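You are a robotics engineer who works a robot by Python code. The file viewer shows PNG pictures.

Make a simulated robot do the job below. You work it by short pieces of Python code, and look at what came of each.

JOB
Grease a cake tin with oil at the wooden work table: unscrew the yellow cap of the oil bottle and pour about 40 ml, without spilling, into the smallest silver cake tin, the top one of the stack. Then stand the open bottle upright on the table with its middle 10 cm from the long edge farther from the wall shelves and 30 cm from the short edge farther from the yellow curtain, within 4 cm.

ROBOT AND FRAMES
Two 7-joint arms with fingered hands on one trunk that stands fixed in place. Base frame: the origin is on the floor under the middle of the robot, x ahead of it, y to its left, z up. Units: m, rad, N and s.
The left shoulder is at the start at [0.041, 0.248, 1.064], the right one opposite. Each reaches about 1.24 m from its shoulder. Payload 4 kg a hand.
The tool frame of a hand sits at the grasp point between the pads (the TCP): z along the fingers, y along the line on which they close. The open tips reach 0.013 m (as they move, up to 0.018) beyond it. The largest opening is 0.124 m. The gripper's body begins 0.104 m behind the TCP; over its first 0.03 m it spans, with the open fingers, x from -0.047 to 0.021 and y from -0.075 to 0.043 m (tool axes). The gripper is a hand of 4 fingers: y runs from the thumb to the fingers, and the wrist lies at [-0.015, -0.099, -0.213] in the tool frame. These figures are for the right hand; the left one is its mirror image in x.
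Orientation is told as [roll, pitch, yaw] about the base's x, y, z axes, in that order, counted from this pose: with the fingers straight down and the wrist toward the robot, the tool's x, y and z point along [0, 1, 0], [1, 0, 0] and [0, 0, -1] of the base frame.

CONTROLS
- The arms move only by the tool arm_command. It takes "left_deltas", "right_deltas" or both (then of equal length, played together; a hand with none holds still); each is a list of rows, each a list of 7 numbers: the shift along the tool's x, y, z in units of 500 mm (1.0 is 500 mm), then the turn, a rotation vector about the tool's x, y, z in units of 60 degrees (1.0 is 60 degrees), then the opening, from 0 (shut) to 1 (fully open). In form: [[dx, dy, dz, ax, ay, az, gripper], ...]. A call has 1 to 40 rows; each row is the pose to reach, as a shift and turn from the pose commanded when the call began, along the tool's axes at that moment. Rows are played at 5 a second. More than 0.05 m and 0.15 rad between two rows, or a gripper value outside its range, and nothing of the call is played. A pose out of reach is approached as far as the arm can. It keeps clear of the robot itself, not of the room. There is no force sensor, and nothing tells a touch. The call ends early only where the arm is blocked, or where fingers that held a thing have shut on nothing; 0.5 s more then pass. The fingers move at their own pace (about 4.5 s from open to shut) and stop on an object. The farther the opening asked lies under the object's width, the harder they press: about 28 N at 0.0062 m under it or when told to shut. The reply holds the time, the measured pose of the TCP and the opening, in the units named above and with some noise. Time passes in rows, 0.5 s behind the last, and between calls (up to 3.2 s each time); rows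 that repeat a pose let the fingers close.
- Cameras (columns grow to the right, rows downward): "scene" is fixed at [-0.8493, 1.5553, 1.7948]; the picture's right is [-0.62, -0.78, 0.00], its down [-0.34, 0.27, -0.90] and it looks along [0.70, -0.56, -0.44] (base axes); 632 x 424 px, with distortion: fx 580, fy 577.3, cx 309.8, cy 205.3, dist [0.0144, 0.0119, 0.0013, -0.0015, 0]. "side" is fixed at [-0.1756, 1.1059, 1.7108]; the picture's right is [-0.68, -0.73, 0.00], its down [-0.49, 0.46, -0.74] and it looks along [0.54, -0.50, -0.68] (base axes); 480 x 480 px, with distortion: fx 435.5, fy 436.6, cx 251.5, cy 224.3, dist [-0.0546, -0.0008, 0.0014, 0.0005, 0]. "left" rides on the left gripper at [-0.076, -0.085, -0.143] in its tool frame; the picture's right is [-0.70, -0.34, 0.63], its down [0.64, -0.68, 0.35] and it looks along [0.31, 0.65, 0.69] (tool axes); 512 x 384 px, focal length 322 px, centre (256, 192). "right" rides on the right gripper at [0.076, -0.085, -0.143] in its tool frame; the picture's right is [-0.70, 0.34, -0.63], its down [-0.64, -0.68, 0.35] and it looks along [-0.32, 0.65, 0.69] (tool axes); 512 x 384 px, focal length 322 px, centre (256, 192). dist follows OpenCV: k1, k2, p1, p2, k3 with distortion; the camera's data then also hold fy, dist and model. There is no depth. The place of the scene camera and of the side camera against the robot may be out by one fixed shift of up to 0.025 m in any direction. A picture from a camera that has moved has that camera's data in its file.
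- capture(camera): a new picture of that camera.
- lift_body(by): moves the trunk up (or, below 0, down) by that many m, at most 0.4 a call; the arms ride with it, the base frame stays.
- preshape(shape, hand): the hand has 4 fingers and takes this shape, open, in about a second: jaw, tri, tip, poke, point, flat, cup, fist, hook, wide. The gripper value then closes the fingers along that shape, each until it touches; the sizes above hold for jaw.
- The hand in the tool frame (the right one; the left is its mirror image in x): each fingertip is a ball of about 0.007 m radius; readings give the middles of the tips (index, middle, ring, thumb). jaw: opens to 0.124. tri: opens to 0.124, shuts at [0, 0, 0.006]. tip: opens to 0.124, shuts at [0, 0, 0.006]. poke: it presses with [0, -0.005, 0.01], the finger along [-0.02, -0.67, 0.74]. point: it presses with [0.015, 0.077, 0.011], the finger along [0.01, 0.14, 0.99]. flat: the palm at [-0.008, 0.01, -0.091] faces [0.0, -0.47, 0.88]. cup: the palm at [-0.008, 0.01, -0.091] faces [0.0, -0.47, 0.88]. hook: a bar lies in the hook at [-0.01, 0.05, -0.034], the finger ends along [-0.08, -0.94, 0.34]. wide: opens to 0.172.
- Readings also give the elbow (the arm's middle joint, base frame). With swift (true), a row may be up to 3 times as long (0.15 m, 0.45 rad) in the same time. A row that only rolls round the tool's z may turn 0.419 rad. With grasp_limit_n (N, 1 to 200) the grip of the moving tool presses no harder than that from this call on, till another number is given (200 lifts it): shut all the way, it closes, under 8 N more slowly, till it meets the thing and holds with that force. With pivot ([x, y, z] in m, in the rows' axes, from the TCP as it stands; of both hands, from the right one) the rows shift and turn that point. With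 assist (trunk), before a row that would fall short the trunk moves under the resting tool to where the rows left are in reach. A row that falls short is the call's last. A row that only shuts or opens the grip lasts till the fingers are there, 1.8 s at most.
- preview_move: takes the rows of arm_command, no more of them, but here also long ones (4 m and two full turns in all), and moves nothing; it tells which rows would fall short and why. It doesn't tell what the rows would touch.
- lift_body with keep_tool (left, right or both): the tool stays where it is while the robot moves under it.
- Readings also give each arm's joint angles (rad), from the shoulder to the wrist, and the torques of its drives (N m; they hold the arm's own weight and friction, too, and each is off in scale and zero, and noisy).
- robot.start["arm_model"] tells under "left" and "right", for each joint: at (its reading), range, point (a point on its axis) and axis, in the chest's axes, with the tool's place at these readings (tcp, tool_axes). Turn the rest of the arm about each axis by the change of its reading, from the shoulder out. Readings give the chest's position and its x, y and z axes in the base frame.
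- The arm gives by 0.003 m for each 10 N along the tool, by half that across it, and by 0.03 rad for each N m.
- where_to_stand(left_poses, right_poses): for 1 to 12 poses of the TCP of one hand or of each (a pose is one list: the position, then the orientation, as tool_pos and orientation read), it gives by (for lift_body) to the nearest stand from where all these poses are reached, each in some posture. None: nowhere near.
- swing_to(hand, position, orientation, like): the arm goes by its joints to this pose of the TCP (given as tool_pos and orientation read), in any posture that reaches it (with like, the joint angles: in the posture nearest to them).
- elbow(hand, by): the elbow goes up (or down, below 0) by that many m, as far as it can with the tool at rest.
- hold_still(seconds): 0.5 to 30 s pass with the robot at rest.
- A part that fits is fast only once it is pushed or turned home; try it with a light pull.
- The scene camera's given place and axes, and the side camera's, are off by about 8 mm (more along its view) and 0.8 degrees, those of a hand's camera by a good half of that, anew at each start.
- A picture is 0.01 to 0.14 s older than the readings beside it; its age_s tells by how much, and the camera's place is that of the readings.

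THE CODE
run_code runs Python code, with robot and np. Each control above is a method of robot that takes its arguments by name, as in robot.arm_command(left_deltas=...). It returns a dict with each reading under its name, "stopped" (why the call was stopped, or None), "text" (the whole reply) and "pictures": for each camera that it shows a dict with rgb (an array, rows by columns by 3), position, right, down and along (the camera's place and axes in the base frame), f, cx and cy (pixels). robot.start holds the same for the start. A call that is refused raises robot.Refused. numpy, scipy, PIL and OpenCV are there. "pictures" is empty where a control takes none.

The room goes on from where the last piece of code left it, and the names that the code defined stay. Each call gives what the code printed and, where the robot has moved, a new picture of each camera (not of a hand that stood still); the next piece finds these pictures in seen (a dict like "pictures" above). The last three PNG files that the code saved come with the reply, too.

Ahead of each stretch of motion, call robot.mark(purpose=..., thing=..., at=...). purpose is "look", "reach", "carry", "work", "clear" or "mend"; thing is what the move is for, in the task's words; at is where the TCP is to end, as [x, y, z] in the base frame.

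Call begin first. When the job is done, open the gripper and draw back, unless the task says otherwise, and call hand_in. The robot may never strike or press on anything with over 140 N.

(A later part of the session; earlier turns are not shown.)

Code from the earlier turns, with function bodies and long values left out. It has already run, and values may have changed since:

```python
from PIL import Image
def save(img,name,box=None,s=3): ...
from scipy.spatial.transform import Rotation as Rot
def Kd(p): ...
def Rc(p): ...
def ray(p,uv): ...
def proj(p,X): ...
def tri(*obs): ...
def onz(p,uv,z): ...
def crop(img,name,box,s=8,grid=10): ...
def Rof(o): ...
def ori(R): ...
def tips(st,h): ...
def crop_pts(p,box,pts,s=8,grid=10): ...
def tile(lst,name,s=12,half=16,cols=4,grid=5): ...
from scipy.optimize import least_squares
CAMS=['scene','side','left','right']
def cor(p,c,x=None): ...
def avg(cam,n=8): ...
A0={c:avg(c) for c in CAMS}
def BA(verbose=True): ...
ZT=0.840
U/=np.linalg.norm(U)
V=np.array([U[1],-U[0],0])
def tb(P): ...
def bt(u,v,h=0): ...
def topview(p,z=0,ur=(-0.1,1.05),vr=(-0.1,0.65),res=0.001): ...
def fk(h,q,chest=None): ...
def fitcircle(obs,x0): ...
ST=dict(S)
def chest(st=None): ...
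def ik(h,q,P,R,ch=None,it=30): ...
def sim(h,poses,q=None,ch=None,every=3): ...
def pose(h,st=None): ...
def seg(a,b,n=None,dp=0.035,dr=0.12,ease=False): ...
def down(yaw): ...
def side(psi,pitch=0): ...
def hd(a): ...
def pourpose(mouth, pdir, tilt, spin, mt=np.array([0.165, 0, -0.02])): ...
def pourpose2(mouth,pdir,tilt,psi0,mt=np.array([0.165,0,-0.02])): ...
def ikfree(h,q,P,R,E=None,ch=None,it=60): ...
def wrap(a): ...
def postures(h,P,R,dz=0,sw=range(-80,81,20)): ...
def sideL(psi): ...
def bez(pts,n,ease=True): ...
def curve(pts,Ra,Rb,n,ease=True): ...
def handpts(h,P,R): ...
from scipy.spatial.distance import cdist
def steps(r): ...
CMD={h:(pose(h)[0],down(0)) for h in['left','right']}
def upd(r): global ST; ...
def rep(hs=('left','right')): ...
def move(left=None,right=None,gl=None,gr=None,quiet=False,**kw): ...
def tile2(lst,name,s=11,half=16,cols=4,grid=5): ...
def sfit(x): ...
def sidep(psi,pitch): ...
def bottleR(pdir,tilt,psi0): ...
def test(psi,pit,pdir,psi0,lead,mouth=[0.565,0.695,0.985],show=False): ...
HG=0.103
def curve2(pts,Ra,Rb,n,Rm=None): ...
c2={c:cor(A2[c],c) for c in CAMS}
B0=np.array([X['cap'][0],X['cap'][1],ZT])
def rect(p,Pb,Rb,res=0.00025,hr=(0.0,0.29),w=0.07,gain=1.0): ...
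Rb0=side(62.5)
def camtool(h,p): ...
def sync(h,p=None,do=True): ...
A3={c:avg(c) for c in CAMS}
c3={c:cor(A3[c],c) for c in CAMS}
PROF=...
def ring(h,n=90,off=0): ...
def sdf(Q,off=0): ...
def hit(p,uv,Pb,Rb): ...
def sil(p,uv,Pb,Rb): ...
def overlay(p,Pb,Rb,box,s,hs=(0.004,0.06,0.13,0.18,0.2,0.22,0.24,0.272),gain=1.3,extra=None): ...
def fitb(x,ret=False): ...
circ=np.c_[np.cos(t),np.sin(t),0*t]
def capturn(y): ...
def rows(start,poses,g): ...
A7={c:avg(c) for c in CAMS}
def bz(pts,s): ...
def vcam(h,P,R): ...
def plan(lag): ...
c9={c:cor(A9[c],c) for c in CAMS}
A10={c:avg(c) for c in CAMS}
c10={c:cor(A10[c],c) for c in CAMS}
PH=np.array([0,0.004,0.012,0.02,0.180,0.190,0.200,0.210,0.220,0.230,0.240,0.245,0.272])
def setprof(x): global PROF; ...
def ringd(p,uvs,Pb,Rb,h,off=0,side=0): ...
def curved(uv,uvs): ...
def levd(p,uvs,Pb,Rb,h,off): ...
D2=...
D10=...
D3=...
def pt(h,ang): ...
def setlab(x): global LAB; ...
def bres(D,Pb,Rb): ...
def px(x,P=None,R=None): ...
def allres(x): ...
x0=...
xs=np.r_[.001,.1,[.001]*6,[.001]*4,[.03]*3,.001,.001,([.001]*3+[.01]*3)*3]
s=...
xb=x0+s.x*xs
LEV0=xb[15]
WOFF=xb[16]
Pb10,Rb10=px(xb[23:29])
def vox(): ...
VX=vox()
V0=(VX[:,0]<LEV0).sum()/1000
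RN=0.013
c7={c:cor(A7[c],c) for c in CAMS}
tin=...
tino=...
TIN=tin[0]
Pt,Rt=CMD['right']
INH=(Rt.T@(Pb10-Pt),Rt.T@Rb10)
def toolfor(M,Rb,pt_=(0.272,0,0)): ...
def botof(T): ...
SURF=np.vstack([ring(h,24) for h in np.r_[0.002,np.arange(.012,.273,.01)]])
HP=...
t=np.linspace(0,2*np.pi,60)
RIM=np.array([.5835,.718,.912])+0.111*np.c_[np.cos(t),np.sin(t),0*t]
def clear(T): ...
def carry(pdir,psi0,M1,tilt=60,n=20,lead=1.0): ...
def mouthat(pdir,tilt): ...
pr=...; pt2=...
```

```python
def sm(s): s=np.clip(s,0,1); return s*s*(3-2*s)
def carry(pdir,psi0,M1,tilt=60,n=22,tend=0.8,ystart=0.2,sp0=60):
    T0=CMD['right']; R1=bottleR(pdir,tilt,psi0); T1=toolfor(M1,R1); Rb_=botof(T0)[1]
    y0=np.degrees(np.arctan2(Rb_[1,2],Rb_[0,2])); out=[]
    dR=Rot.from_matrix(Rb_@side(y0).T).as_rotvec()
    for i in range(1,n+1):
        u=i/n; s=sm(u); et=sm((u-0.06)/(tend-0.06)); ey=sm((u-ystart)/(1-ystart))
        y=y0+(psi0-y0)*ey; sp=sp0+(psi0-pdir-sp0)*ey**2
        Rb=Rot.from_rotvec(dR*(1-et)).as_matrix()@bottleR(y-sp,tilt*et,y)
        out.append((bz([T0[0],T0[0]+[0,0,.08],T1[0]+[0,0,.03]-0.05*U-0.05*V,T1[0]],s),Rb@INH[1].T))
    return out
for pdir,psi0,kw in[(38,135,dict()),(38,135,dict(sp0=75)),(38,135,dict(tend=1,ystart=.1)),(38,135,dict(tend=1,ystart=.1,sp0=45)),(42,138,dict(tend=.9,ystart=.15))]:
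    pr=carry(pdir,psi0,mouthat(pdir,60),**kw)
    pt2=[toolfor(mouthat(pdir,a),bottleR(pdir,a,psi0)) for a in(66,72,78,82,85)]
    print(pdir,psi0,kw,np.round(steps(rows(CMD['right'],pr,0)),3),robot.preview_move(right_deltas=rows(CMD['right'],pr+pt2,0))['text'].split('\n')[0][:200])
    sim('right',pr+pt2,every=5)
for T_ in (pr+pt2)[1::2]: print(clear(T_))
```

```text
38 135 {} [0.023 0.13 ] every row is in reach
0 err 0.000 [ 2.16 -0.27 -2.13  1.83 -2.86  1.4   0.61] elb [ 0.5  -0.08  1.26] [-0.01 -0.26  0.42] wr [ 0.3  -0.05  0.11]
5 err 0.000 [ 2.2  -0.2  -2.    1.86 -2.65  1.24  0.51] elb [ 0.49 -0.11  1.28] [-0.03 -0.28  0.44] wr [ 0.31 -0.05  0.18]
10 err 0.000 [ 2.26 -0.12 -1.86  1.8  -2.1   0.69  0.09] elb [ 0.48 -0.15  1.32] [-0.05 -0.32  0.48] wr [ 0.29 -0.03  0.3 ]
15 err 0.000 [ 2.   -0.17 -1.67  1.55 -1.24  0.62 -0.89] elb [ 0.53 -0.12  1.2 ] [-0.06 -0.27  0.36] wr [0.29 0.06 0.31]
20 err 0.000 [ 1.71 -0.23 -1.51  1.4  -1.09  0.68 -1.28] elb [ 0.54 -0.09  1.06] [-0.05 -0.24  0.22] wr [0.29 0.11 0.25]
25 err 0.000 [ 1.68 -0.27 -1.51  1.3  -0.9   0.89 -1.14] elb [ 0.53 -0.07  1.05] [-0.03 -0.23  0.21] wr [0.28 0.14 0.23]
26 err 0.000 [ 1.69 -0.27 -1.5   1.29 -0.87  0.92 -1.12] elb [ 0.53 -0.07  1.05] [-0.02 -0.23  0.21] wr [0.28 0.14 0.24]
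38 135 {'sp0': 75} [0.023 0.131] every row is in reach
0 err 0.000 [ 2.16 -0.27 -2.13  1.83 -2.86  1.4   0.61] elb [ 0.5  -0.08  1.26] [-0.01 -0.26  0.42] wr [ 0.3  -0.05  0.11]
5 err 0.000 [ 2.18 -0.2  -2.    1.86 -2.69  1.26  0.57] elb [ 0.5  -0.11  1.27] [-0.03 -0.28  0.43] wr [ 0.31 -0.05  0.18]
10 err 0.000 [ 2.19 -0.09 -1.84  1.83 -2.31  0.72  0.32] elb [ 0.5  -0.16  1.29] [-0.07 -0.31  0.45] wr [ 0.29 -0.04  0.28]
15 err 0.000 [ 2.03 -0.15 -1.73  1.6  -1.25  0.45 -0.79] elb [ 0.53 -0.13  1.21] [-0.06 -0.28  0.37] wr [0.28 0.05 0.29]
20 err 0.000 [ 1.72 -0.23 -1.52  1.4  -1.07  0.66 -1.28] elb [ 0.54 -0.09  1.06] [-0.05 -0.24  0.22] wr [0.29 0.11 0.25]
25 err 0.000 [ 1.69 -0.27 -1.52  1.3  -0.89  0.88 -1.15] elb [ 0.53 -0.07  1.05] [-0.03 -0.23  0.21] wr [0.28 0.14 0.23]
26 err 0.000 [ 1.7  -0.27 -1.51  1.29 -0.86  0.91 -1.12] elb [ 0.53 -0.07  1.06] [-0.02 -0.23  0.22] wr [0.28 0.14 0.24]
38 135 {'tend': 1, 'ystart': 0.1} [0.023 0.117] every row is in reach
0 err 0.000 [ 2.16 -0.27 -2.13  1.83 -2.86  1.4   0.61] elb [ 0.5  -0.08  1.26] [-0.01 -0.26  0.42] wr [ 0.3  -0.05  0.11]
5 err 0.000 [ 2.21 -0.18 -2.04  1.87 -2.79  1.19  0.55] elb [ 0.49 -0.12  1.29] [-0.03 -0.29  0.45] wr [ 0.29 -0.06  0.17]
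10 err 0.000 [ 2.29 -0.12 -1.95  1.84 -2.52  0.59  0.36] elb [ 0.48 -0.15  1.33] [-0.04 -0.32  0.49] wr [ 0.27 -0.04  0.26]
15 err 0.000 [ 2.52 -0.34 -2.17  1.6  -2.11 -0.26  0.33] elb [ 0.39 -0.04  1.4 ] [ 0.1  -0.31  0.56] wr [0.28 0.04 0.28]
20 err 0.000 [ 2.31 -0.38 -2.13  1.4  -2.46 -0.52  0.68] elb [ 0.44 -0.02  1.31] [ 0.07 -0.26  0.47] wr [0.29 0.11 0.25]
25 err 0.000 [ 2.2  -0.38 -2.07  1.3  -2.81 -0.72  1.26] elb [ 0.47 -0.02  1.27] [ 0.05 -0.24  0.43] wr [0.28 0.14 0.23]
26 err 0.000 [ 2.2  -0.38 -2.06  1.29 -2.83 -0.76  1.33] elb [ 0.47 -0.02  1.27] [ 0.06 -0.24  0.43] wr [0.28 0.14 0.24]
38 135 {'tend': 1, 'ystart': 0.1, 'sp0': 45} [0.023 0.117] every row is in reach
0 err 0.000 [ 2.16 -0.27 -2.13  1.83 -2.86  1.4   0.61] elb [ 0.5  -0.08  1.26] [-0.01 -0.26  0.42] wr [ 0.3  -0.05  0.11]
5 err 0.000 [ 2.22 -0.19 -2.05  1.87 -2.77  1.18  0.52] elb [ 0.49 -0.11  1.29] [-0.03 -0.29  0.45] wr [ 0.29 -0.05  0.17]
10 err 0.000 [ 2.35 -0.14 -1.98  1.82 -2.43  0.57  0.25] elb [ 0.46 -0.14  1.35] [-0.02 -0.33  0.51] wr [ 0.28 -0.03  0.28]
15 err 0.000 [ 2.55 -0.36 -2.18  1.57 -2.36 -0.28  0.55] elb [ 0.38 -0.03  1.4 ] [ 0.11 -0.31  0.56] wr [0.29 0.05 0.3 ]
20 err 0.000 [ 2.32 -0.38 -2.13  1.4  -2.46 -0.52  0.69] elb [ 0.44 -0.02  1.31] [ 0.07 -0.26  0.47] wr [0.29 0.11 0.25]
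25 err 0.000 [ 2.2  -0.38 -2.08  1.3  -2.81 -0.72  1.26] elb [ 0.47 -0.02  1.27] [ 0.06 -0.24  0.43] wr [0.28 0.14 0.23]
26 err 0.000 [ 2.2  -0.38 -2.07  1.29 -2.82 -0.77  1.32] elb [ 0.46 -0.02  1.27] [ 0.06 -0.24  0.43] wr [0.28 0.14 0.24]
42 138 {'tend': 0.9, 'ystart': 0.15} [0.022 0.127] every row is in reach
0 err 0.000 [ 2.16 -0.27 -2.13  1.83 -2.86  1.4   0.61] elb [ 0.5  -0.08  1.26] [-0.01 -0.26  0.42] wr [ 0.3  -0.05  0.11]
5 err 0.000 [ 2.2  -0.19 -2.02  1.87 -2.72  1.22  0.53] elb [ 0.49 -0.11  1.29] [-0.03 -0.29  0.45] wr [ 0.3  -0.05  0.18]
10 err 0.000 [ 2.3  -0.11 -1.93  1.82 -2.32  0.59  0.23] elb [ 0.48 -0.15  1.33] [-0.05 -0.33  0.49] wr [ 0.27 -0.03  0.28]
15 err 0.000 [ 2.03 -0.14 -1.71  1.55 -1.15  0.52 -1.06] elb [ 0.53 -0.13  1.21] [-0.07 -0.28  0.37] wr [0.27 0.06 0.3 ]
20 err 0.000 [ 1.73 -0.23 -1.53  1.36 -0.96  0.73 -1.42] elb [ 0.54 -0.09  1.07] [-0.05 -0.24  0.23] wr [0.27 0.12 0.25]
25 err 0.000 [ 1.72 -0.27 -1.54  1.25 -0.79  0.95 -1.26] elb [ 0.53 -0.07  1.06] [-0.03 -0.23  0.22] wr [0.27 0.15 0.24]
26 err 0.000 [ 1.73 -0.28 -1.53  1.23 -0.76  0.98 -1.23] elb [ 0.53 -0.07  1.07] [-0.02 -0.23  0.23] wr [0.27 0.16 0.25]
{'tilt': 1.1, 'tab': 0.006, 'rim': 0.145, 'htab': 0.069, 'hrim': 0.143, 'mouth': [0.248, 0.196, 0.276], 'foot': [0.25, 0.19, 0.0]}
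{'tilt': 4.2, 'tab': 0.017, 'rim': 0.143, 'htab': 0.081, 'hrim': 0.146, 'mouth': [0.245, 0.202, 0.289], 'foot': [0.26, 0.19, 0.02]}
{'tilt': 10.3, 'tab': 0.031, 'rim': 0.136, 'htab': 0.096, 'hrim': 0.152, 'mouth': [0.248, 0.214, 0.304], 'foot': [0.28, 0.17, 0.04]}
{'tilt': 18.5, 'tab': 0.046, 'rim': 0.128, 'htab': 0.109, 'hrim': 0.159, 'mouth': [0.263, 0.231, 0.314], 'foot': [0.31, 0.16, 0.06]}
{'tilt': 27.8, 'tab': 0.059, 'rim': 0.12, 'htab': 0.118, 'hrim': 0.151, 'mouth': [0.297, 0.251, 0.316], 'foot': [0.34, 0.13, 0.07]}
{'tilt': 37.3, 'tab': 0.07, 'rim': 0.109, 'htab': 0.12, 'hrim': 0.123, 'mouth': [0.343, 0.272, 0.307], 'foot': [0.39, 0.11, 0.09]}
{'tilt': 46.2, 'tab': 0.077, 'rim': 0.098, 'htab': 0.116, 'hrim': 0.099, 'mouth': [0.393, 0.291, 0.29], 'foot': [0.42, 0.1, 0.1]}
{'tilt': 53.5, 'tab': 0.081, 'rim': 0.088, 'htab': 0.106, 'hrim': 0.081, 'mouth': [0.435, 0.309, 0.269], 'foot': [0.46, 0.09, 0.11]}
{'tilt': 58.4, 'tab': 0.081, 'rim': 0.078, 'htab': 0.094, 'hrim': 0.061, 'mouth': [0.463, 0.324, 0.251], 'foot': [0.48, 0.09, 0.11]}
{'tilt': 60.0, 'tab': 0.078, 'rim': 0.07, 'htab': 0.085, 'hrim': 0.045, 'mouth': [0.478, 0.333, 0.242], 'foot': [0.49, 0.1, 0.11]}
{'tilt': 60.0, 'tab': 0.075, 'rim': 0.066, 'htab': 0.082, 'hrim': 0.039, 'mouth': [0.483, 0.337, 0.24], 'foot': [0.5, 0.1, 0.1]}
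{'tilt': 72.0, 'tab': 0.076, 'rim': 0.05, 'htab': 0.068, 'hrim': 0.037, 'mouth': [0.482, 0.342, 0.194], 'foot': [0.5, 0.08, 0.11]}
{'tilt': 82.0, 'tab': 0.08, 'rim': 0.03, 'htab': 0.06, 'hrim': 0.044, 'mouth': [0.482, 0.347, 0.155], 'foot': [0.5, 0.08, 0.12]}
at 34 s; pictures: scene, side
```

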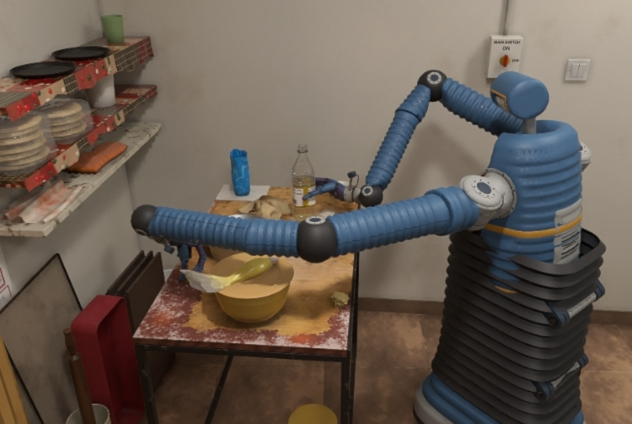

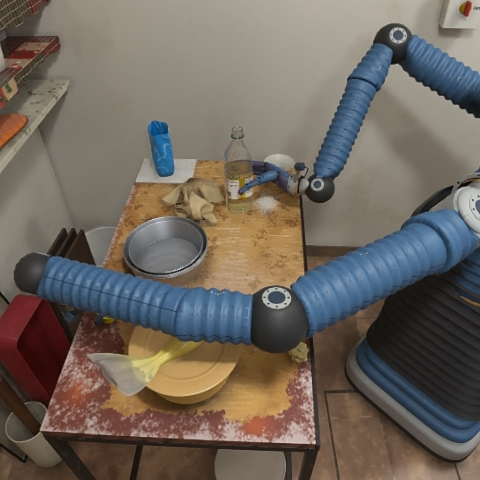

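```python
PDIR,PSI0=38,133
PRC=carry(PDIR,PSI0,mouthat(PDIR,60),n=24,sp0=72)
VIEW=(bt(0.66,0.455,0.19),down(-66))
vc=vcam('left',*VIEW); print(tb(vc['position']),proj(vc,[mouthat(PDIR,82),[0.583,0.718,0.85],bt(.51,.2,.12)]).round())
Pl,Rl=CMD['left']
pl=[(Pl,Rl)]+curve2([Pl,Pl+[0,0,.12],VIEW[0]],Rl,VIEW[1],9,Rm=Rl)
sim('left',pl,every=3)
pr=[CMD['right']]*5+PRC[:5]; print(clear(pr[-1]))
tx=robot.preview_move(left_deltas=rows(CMD['left'],pl,.5),right_deltas=rows(CMD['right'],pr,0))['text']; print(tx)
assert tx.startswith('every')
robot.mark(purpose='clear',thing='yellow cap',at=[float(x) for x in VIEW[0]])
r=move(pl,None,[0.46]+[0.5]*9)
robot.mark(purpose='carry',thing='oil bottle',at=[float(x) for x in PRC[-1][0]])
r=move(None,PRC[:5],None,0)
print(r['right_fingertips'])
A11={c:avg(c) for c in CAMS}; S11=dict(ST); c11={c:cor(A11[c],c) for c in CAMS}
sync('right',A11['right'],False)
def ana(a,b,name):
    d=np.dstack([a['rgb'].mean(2),b['rgb'].mean(2),b['rgb'].mean(2)])*1.4; crop(np.clip(d,0,255),name,(0,0,420,384),3,20)
ana(A10['right'],A11['right'],'a.png')
```

```text
[0.76132513 0.41803586 0.33504624] [[253.  81.]
 [320. 163.]
 [370. -22.]]
0 err 0.000 [ 2.19  1.43 -2.13  0.92  2.27 -1.8  -1.95] elb [0.14 0.76 1.09] [0.84 0.09 0.25] wr [0.75 0.56 0.24]
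3 err 0.000 [ 2.27  1.43 -2.09  0.93  2.23 -1.87 -1.87] elb [0.14 0.76 1.1 ] [0.84 0.08 0.26] wr [0.75 0.56 0.29]
6 err 0.000 [ 2.42  1.47 -2.02  1.01  2.16 -1.89 -1.59] elb [0.12 0.77 1.11] [0.86 0.07 0.27] wr [0.75 0.53 0.38]
9 err 0.000 [ 2.48  1.51 -1.98  1.1   2.12 -1.85 -1.38] elb [0.1  0.77 1.1 ] [0.87 0.06 0.26] wr [0.75 0.5  0.41]
{'tilt': 6.9, 'tab': 0.02, 'rim': 0.14, 'htab': 0.083, 'hrim': 0.147, 'mouth': [0.24, 0.204, 0.293], 'foot': [0.27, 0.18, 0.02]}
every row is in reach
left fingertips at the last pose, as now bent (base frame): [[0.524, 0.877, 1.026], [0.539, 0.884, 1.026], [0.544, 0.912, 1.112], [0.512, 0.924, 1.024]]
right fingertips at the last pose, as now bent (base frame): [[0.666, 0.413, 0.97], [0.664, 0.411, 0.954], [0.659, 0.404, 0.938], [0.58, 0.458, 0.967]]
t 37.8 stopped None chest [0.0049, 0.0071, 1.0683]
left [0.526  0.8993 1.0327] dP [-0.2  1.6  2.7] dR [ 0.18  0.02 -0.06] w 0.0628 q [2.477, 1.513, -1.958, 1.119, 2.108, -1.847, -1.37] elb [0.871 0.061 0.259] tq [13.23, -32.94, 14.11, 1.68, 0.58, 0.38, -0.03]
right [0.6198 0.4282 0.9418] dP [-1.2 -2.7  0.2] dR [-0.06  0.01  0.08] w 0.0915 q [2.166, -0.25, -2.117, 1.843, -2.859, 1.393, 0.6] elb [-0.016 -0.264  0.42 ] tq [34.74, 10.6, 13.38, -9.47, 0.04, 0.53, -0.29]
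t 39.4 stopped None chest [0.0062, 0.0077, 1.0679]
left [0.5264 0.8997 1.0324] dP [0.2 2.  2.4] dR [ 0.15 -0.06 -0.18] w 0.0628 q [2.478, 1.515, -1.957, 1.121, 2.108, -1.848, -1.372] elb [0.873 0.058 0.258] tq [13.15, -33.09, 14.14, 2.11, 0.57, 0.5, 0.1]
right [0.6129 0.4335 0.9667] dP [-1.9 -0.8  0.5] dR [ 0.47 -0.37 -0.2 ] w 0.0916 q [2.094, -0.173, -1.981, 1.861, -2.815, 1.377, 0.478] elb [-0.055 -0.278  0.395] tq [41.04, 8.89, 23.8, -8.39, -2.98, 0.91, 0.34]
[[0.0078, 0.0537, 0.0051], [-0.0098, 0.0541, 0.0044], [-0.025, 0.0552, -0.0005], [-0.0023, -0.0401, 0.0069]]
right true-cmd [-0.6  1.  -0.5] [ 0.31 -0.45 -0.15]
at 39 s; pictures: scene, right, left, side, a.png
```

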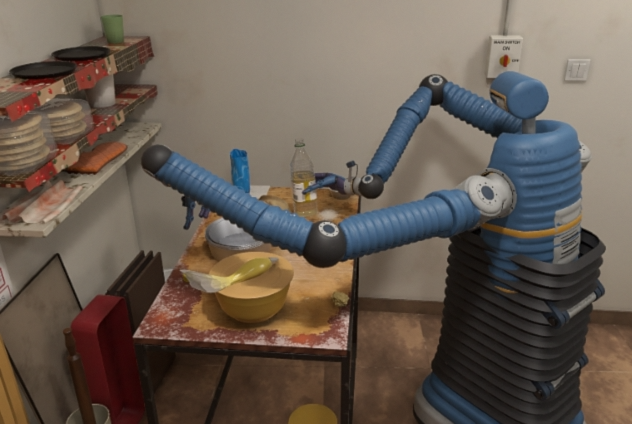

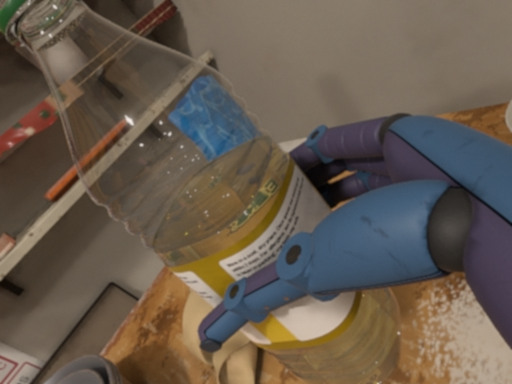

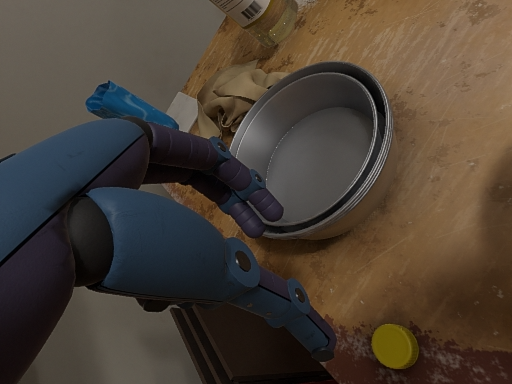

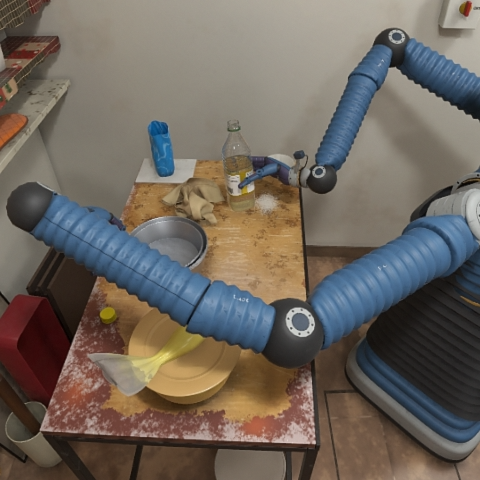

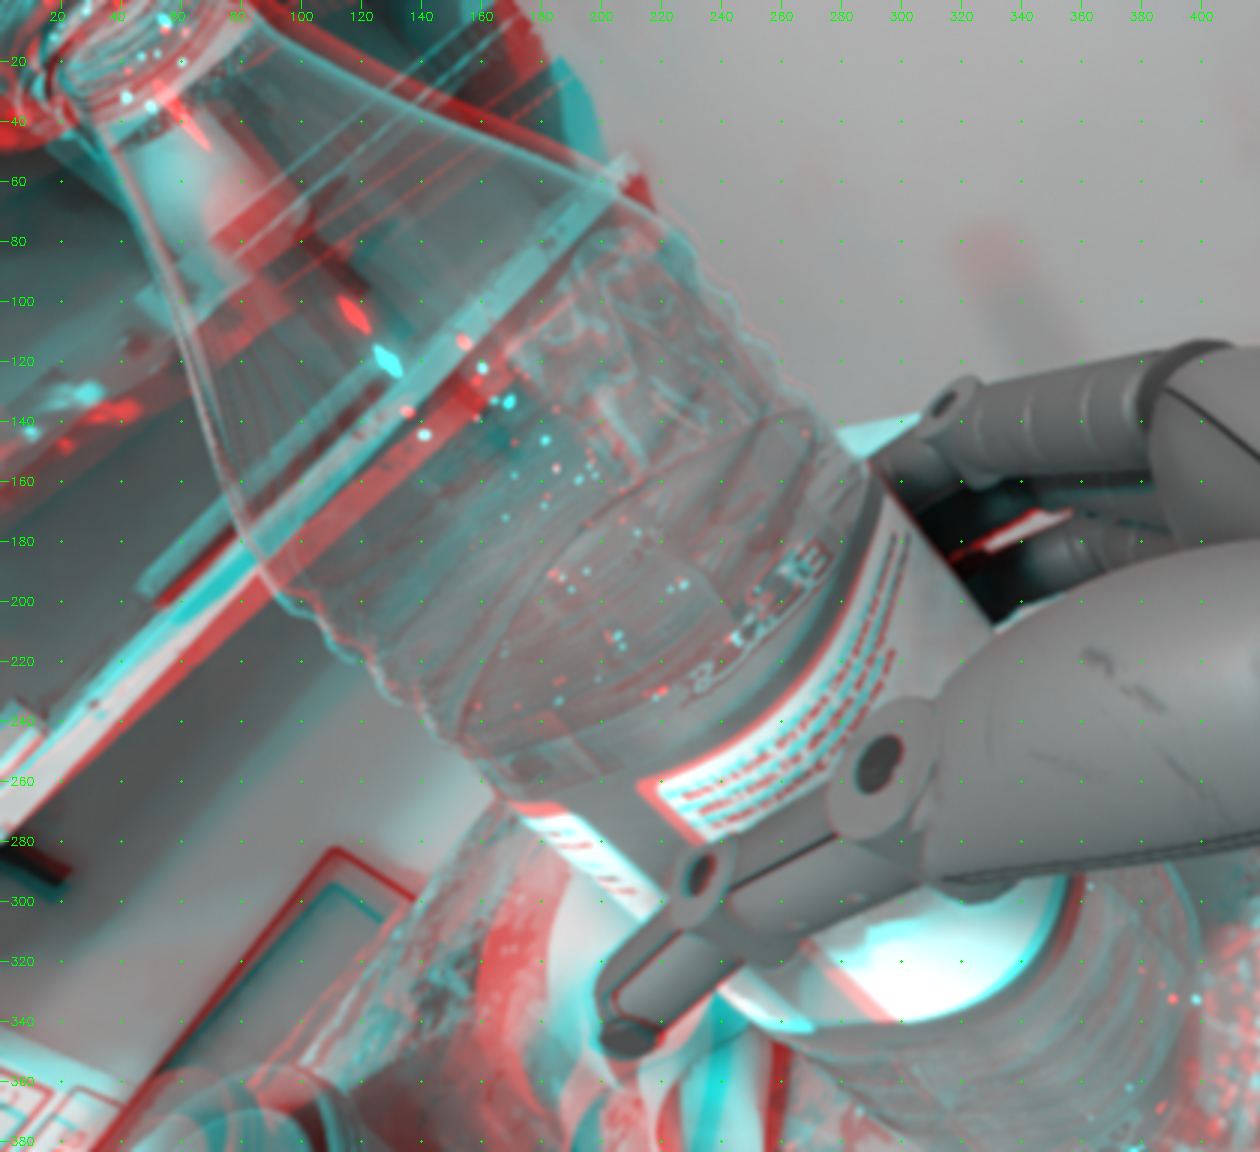

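```python
def PP(a): return toolfor(mouthat(PDIR,a),bottleR(PDIR,a,PSI0))
T60=PP(60); pr=[]
full=PRC+[PRC[-1]]*3
for i in range(5,len(full)):
    a=60+11*sm((i-15)/(len(full)-1-15)); Ta=PP(a)
    pr.append((full[i][0]+Ta[0]-T60[0],full[i][1]@T60[1].T@Ta[1]))
pr=seg(CMD['right'],pr[0],2)[:1]+pr
print(steps(rows(CMD['right'],pr,0)),clear(pr[-1]),min(clear(p)['hrim'] for p in pr))
tx=robot.preview_move(right_deltas=rows(CMD['right'],pr+[PP(a) for a in(76,80,85)],0))['text']; print(tx)
assert tx.startswith('every')
robot.mark(purpose='carry',thing='oil bottle',at=[float(x) for x in pr[-1][0]])
r=move(None,pr,None,0)
print(r['right_fingertips'])
A12={c:avg(c) for c in CAMS}; S12=dict(ST); c12={c:cor(A12[c],c) for c in CAMS}
sync('right',A12['right'],False)
crop(np.clip(A12['right']['rgb']*1.4,0,255),'a.png',(0,0,420,384),3.6,10)
crop(np.clip(A12['left']['rgb']*1.7,0,255),'b.png',(200,0,450,250),5,10)
```

```text
(np.float64(0.02092158927564943), np.float64(0.11856649717827124)) {'tilt': 71.0, 'tab': 0.076, 'rim': 0.052, 'htab': 0.07, 'hrim': 0.037, 'mouth': [0.484, 0.341, 0.198], 'foot': [0.52, 0.09, 0.11]} 0.037
every row is in reach
right fingertips at the last pose, as now bent (base frame): [[0.446, 0.607, 0.943], [0.433, 0.594, 0.94], [0.427, 0.58, 0.937], [0.43, 0.589, 1.034]]
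t 44.2 stopped None chest [0.0068, 0.0078, 1.0664]
left [0.5264 0.8996 1.0322] dP [0.2 1.9 2.2] dR [ 0.15 -0.06 -0.18] w 0.0628 q [2.48, 1.515, -1.955, 1.122, 2.107, -1.85, -1.368] elb [0.873 0.058 0.258] tq [14.14, -33.15, 14.24, 2.57, 0.46, 0.36, 0.0]
right [0.4408 0.5904 0.9951] dP [ 1.1 -2.2 -1.7] dR [ 0.19 -0.5  -0.2 ] w 0.0917 q [1.696, -0.25, -1.492, 1.37, -1.07, 0.792, -1.154] elb [-0.04  -0.239  0.212] tq [41.6, -0.45, 28.62, 2.25, 1.79, -1.25, 0.11]
[[0.0076, 0.055, 0.0048], [-0.0088, 0.0548, 0.0038], [-0.025, 0.0552, -0.0005], [0.0, -0.0385, 0.007]]
right true-cmd [ 0.2 -0.3 -0.3] [ 0.27 -0.39 -0.08]
at 44 s; pictures: scene, right, side, a.png, b.png
```

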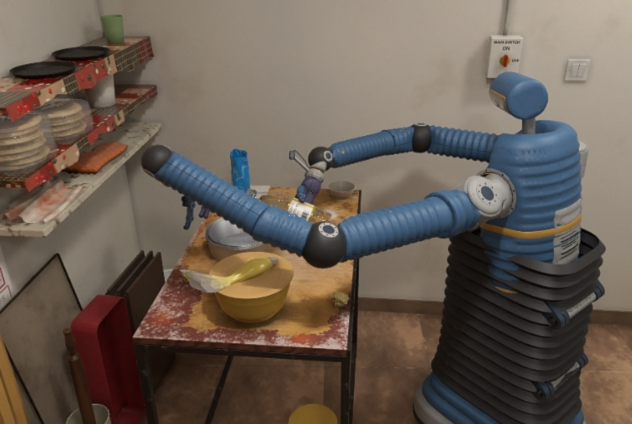

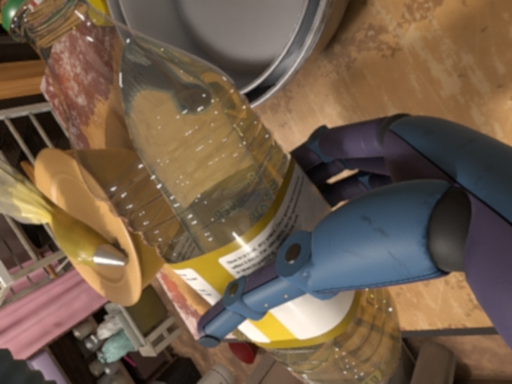

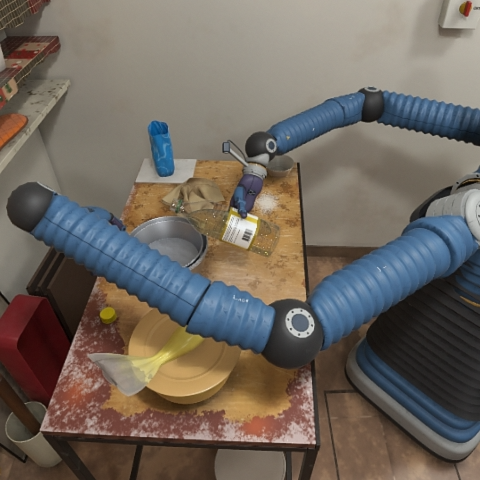

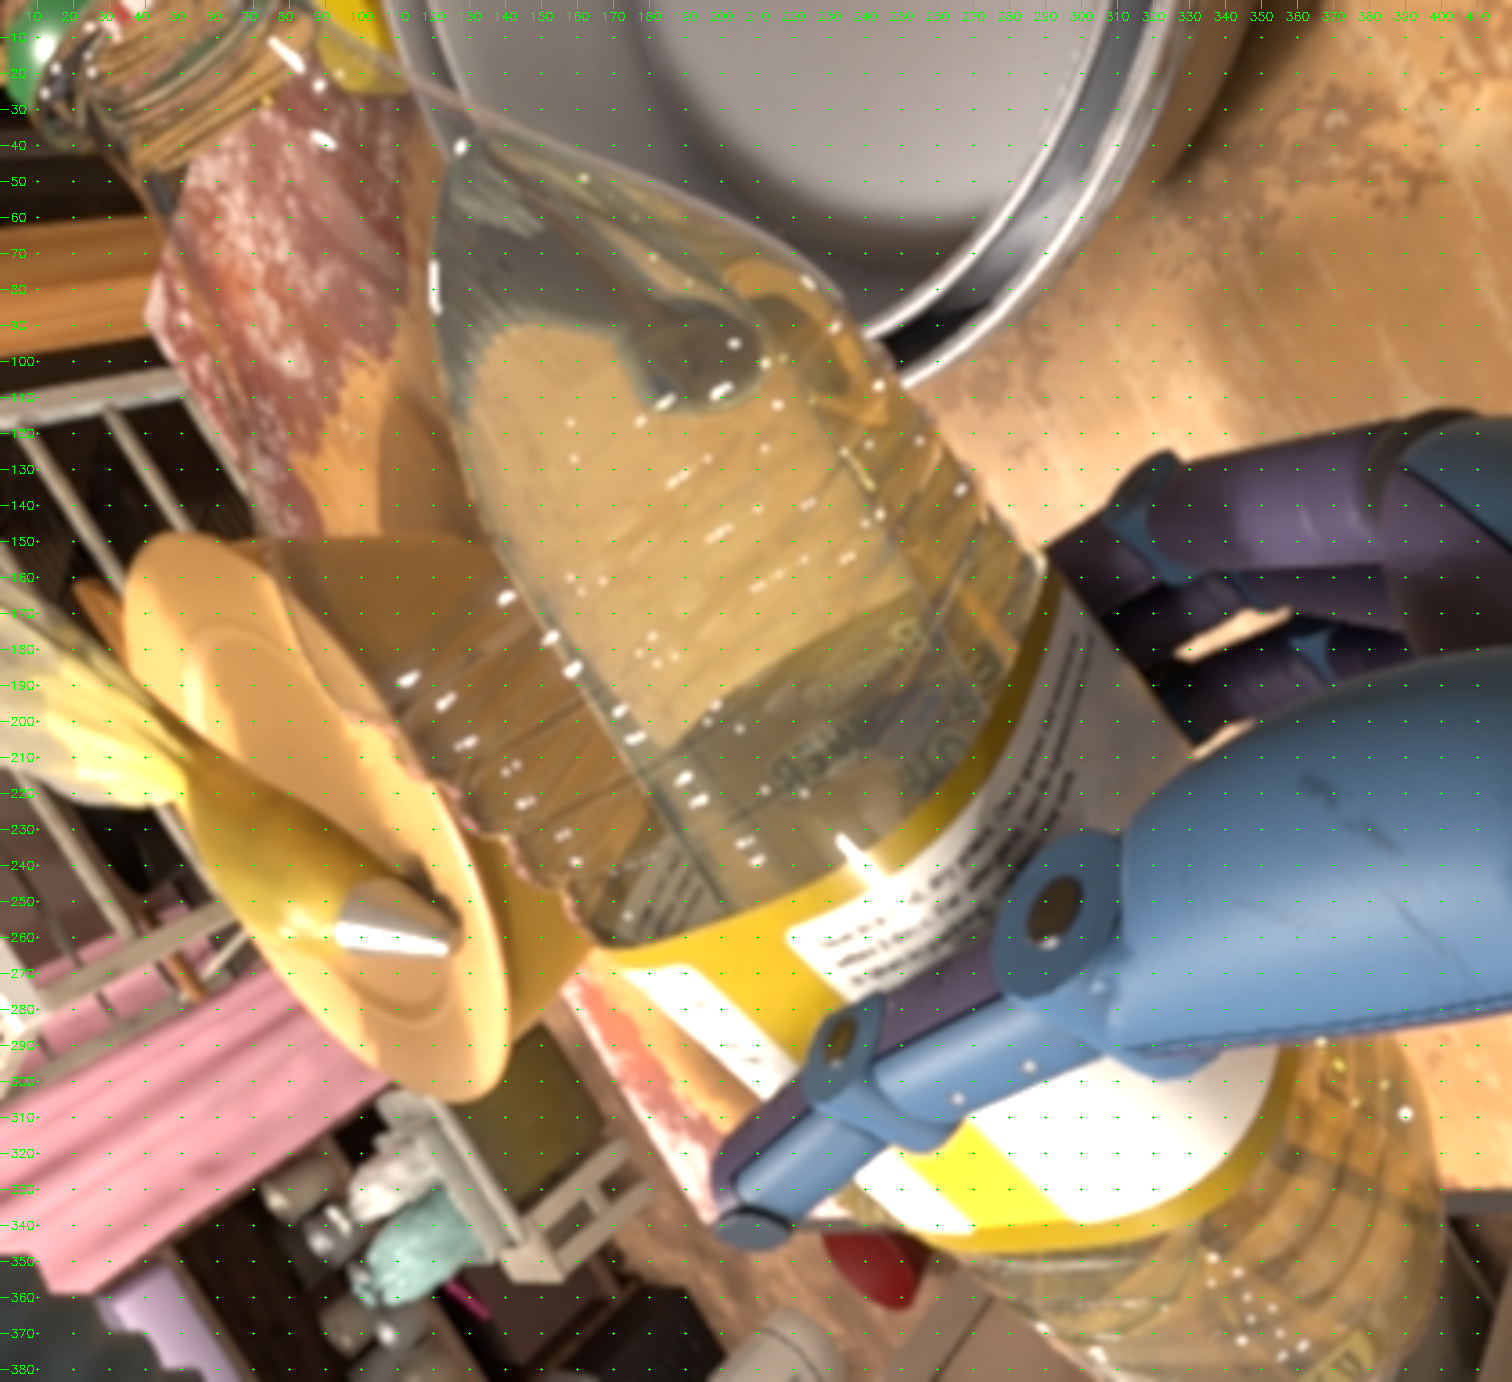

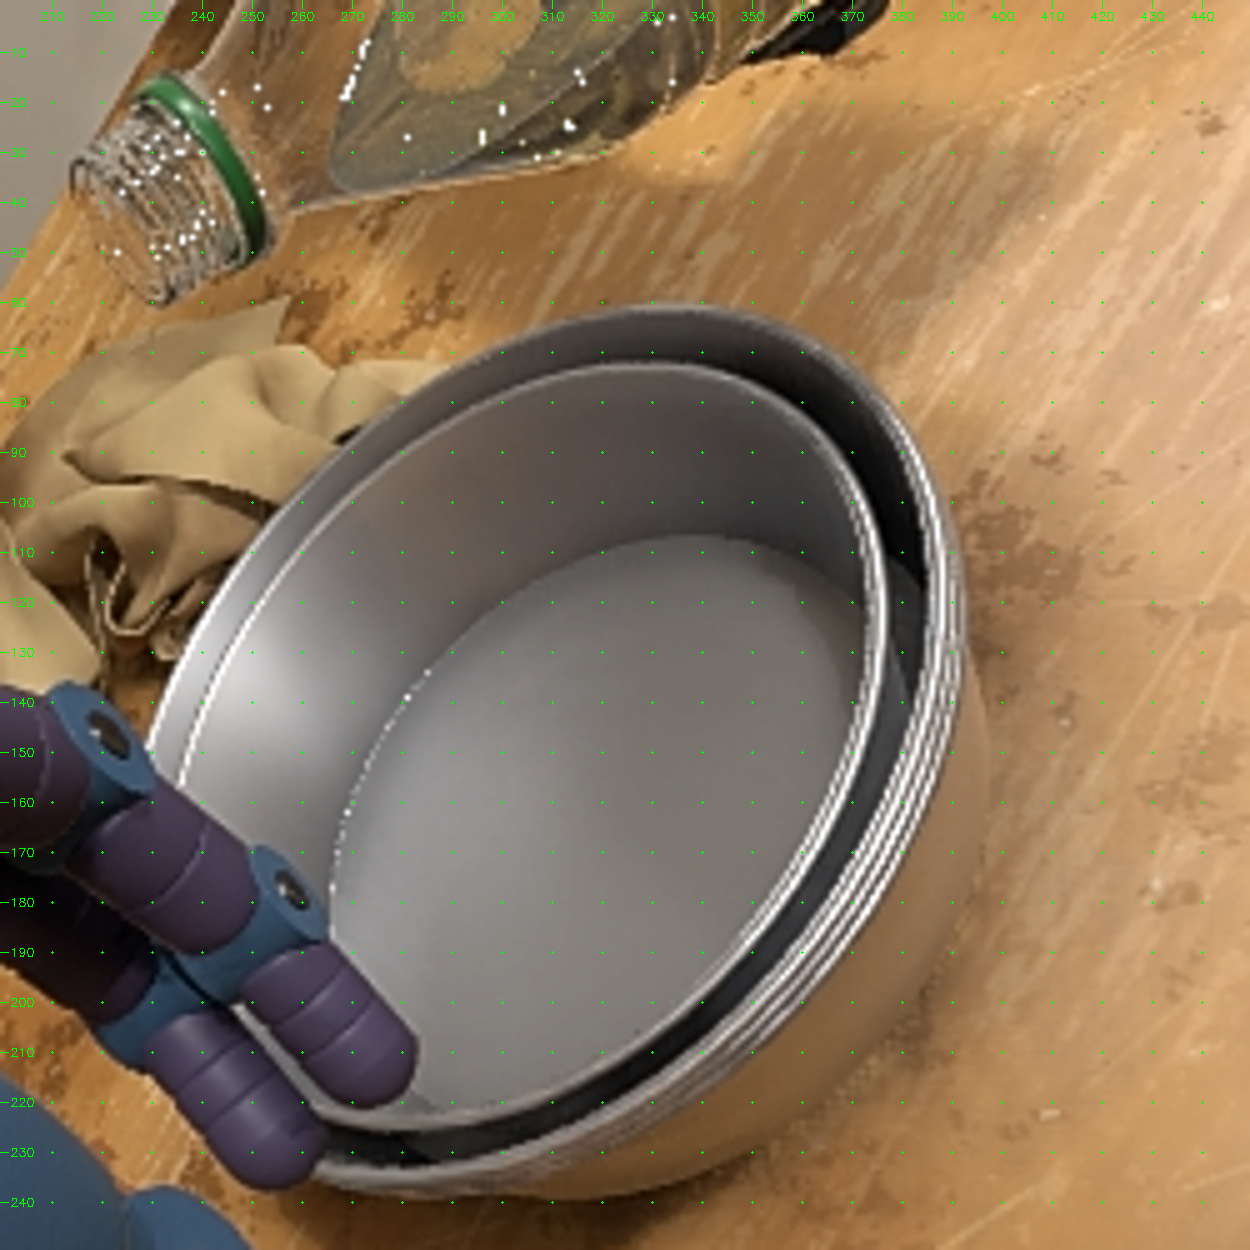

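```python
def lsq(f,n,xs,nfev=15):
    xs=np.array(xs,float)
    s=least_squares(lambda z:np.array(f(z*xs)),np.zeros(n),loss='soft_l1',jac=lambda z:np.array([(np.array(f((z+0.05*e)*xs))-np.array(f((z-0.05*e)*xs)))/0.1 for e in np.eye(n)]).T,max_nfev=nfev)
    return s.x*xs,s.fun
D12=dict(p=c12['right'],sil=[(40,54),(50,75),(62,112),(77,160),(100,16.5),(130,31),(160,44),(200,61),(225,77),(291,157),(325,201),(164.5,263),(210,303)],
 top=[(180,261.5),(200,256),(230,243),(252,225),(272,197),(284,172)],bot=[(290,346.5),(310,344),(335,335),(351,313),(265,346)],cor={0:(217.3,259.3),3:(296.5,339),4:(190.5,268),5:(270.5,342)},lev=[])
D12L=dict(p=c12['left'],sil=[(260,42),(280,38),(300,34.5),(320,31),(243,8)],top=[],bot=[],cor={})
Pb0_,Rb0_=botof(camtool('right',A12['right']))
def f(x):
    Pb,Rb=px(x,Pb0_,Rb0_); return bres(D12,Pb,Rb)+[0.4*v for v in bres(D12L,Pb,Rb)]+list(0.5*(proj(c12['left'],Pb+Rb@[.272,0,0])-(223.5,46)))
x,res=lsq(f,6,[.001]*3+[.01]*3); print(np.round(res,1)); Pb12,Rb12=px(x,Pb0_,Rb0_)
Pt,Rt=camtool('right',A12['right'])
print('centre in tool',(Rt.T@(Pb12+Rb12@[HG,0,0]-Pt)).round(4),'rot',np.degrees(Rot.from_matrix(Rt.T@Rb12).as_rotvec()).round(2),'tilt',np.degrees(np.arccos(Rb12[2,0])),'mouth',tb(Pb12+Rb12@[.272,0,0]))
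def outline(Pb,Rb,z,off=None):
    off=WOFF if off is None else off
    L_=[];R_=[]
    for h in np.arange(.01,.2721,.001):
        W=Pb+ring(h,180,off)@Rb.T; d=W[:,2]-z; d2=np.roll(d,-1); W2=np.roll(W,-1,0)
        for i in np.where(d*d2<0)[0]:
            (L_ if d[i]<0 else R_).append(W[i]+(W2[i]-W[i])*d[i]/(d[i]-d2[i]))
    return np.array(L_+R_[::-1])
def zfor(Pb,Rb,Vml): return Pb[2]+np.partition(VX@Rb[2],int(Vml*1000))[int(Vml*1000)]
def vfor(Pb,Rb,z): return ((VX@Rb[2]+Pb[2])<z).sum()/1000
z=zfor(Pb12,Rb12,V0); O=outline(Pb12,Rb12,z)
Image.fromarray(overlay(c12['right'],Pb12,Rb12,(0,0,330,290),4.5,hs=(.1325,.18,.21,.24,.252),extra=O)).save('a.png')
Image.fromarray(overlay(c12['left'],Pb12,Rb12,(200,0,380,80),8,hs=(.18,.21,.24,.252,.272),extra=O,gain=1.7)).save('b.png')
levR=np.array([(119.5,75),(122,100),(128,125),(139,155),(156,185),(176,215),(198,248),(123,52),(160,63),(175,79)])
for dz in[-.003,-.002,-.001,0,.001,.002]: print(dz,vfor(Pb12,Rb12,z+dz),np.round(curved(proj(c12['right'],outline(Pb12,Rb12,z+dz)),levR),1))
```

```text
[-0.6 -1.1 -0.4 -1.7 -0.9 -0.5 -0.7 -0.5 -0.3  0.7  0.8  0.9  0.5 -1.9
 -0.4 -0.2 -0.9 -0.5  0.7  0.5  0.2  0.2 -1.3 -0.6 -0.7  1.   1.  -0.2
  0.2  1.  -0.7 -0.5 -3.8 -2.6 -3.3 -2.6  4.6  4.   1.5]
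centre in tool [-0.003   0.0165 -0.0006] rot [6.07 5.52 2.72] tilt 70.62150915045191 mouth [0.48996202 0.339615   0.19613395]
-0.003 691.814 [-19.4 -14.  -10.6  -9.3  -8.7  -6.1  -3.4 -25.   11.   23.9]
-0.002 704.693 [-16.9 -12.   -9.   -7.9  -7.4  -4.8  -2.2 -22.4  13.7  23.2]
-0.001 717.385 [-14.5 -10.1  -7.4  -6.6  -6.1  -3.6  -0.9 -19.2  15.1  22.4]
0 729.905 [-12.   -8.1  -5.8  -5.2  -4.8  -2.3   0.3 -16.1  15.7  21.5]
0.001 742.271 [ -9.6  -6.2  -4.2  -3.9  -3.5  -1.    1.6 -13.4  15.8  20.4]
0.002 754.419 [ -7.2  -4.3  -2.7  -2.5  -2.2   0.2   2.8 -10.6  15.6  19.3]
at 44 s; pictures: a.png, b.png
```

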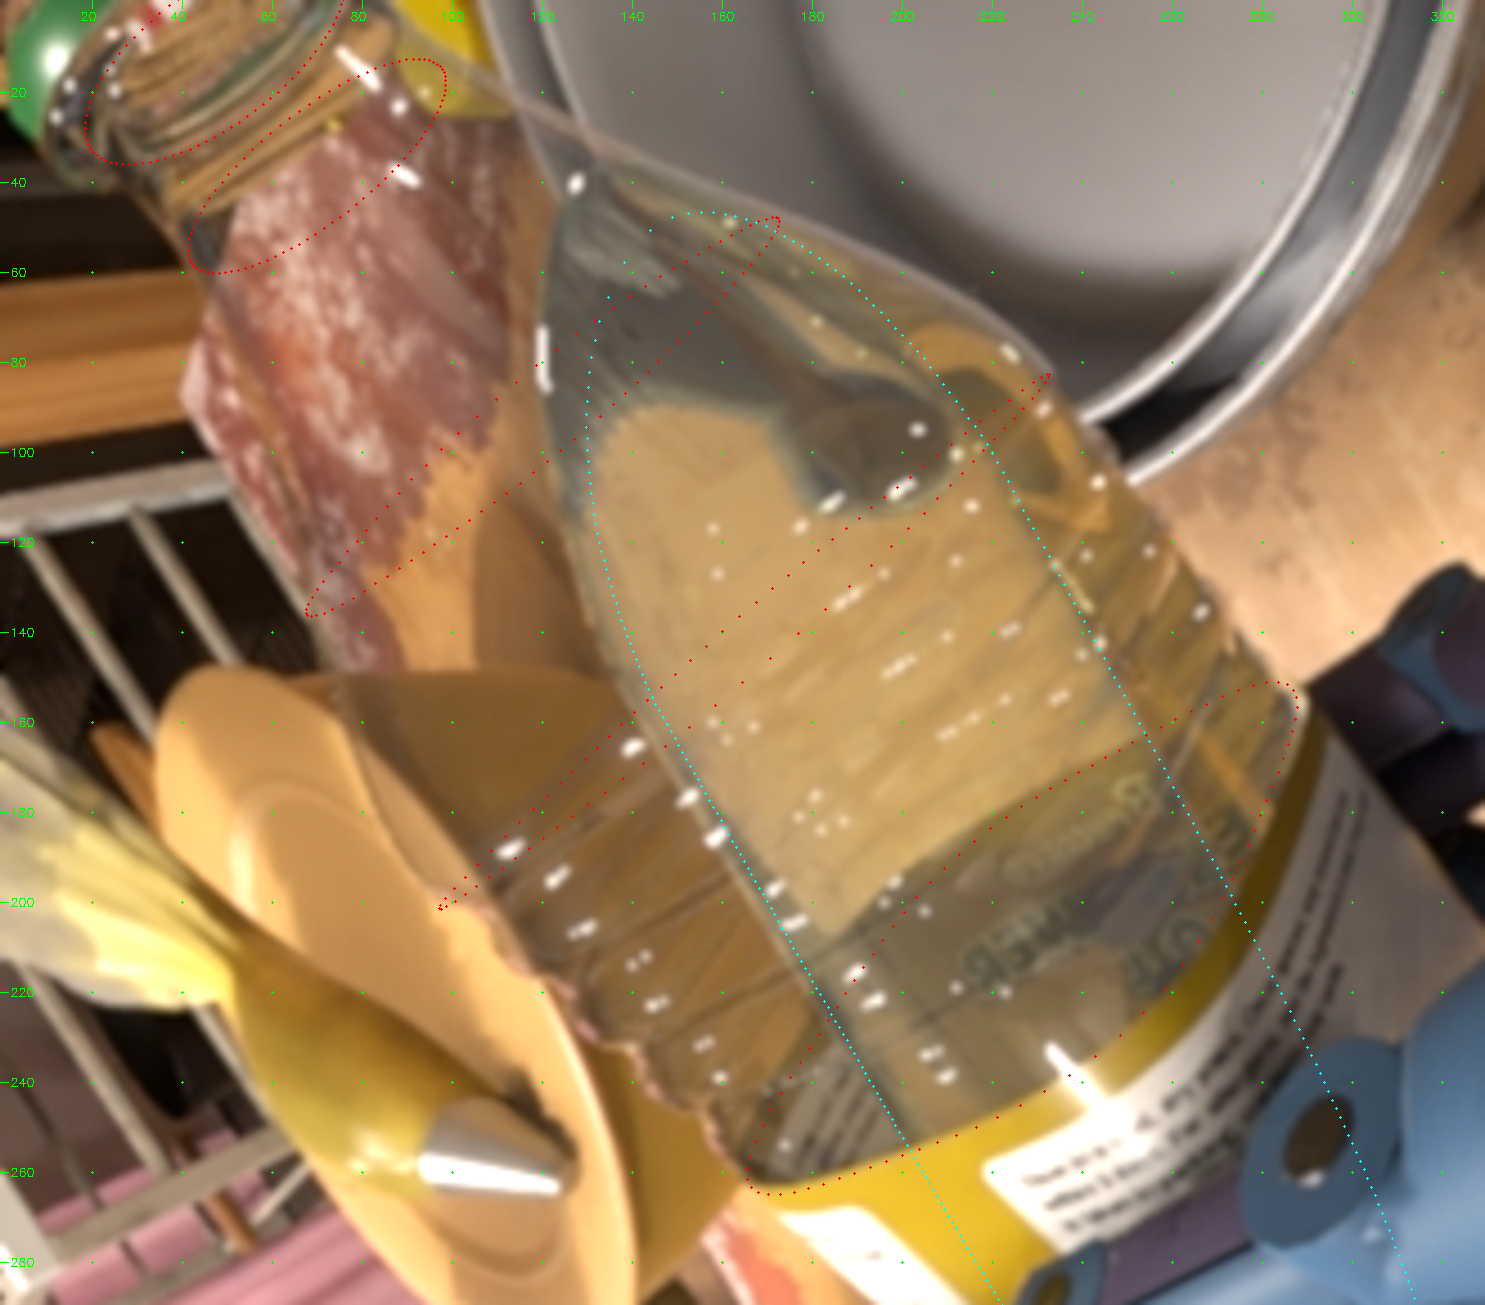

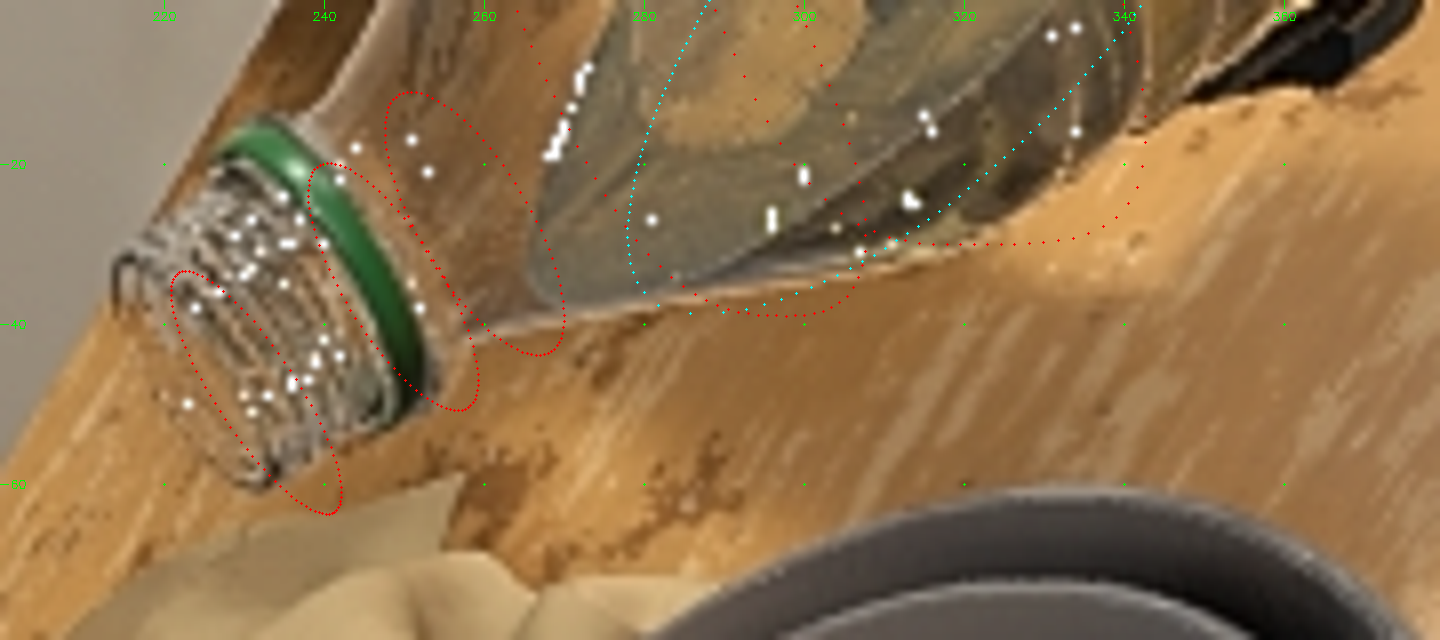

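```python
t=np.linspace(0,2*np.pi,80); circ=np.c_[np.cos(t),np.sin(t),0*t]
RP=np.vstack([TIN[:3]+TIN[3]*circ,[bt(.96,v) for v in np.linspace(0,.55,23)],[bt(u,0) for u in np.linspace(.3,.96,30)],[bt(u,.55) for u in np.linspace(0,.96,40)]])
def front(p,P): return P[(P-p['position'])@p['along']>0.05]
Image.fromarray(crop_pts(c12['left'],(150,0,450,384),front(c12['left'],RP),3.5)).save('a.png')
Image.fromarray(crop_pts(c12['right'],(0,0,512,384),front(c12['right'],RP),3)).save('b.png')
Image.fromarray(np.vstack([overlay(c12['side'],Pb12,Rb12,(165,190,290,265),10,hs=(.004,.056,.1325,.252),extra=O),crop(np.clip(c12['side']['rgb']*1.3,0,255),None,(165,190,290,265),10)])).save('c.png')
```

```text
at 44 s; pictures: a.png, b.png, c.png
```

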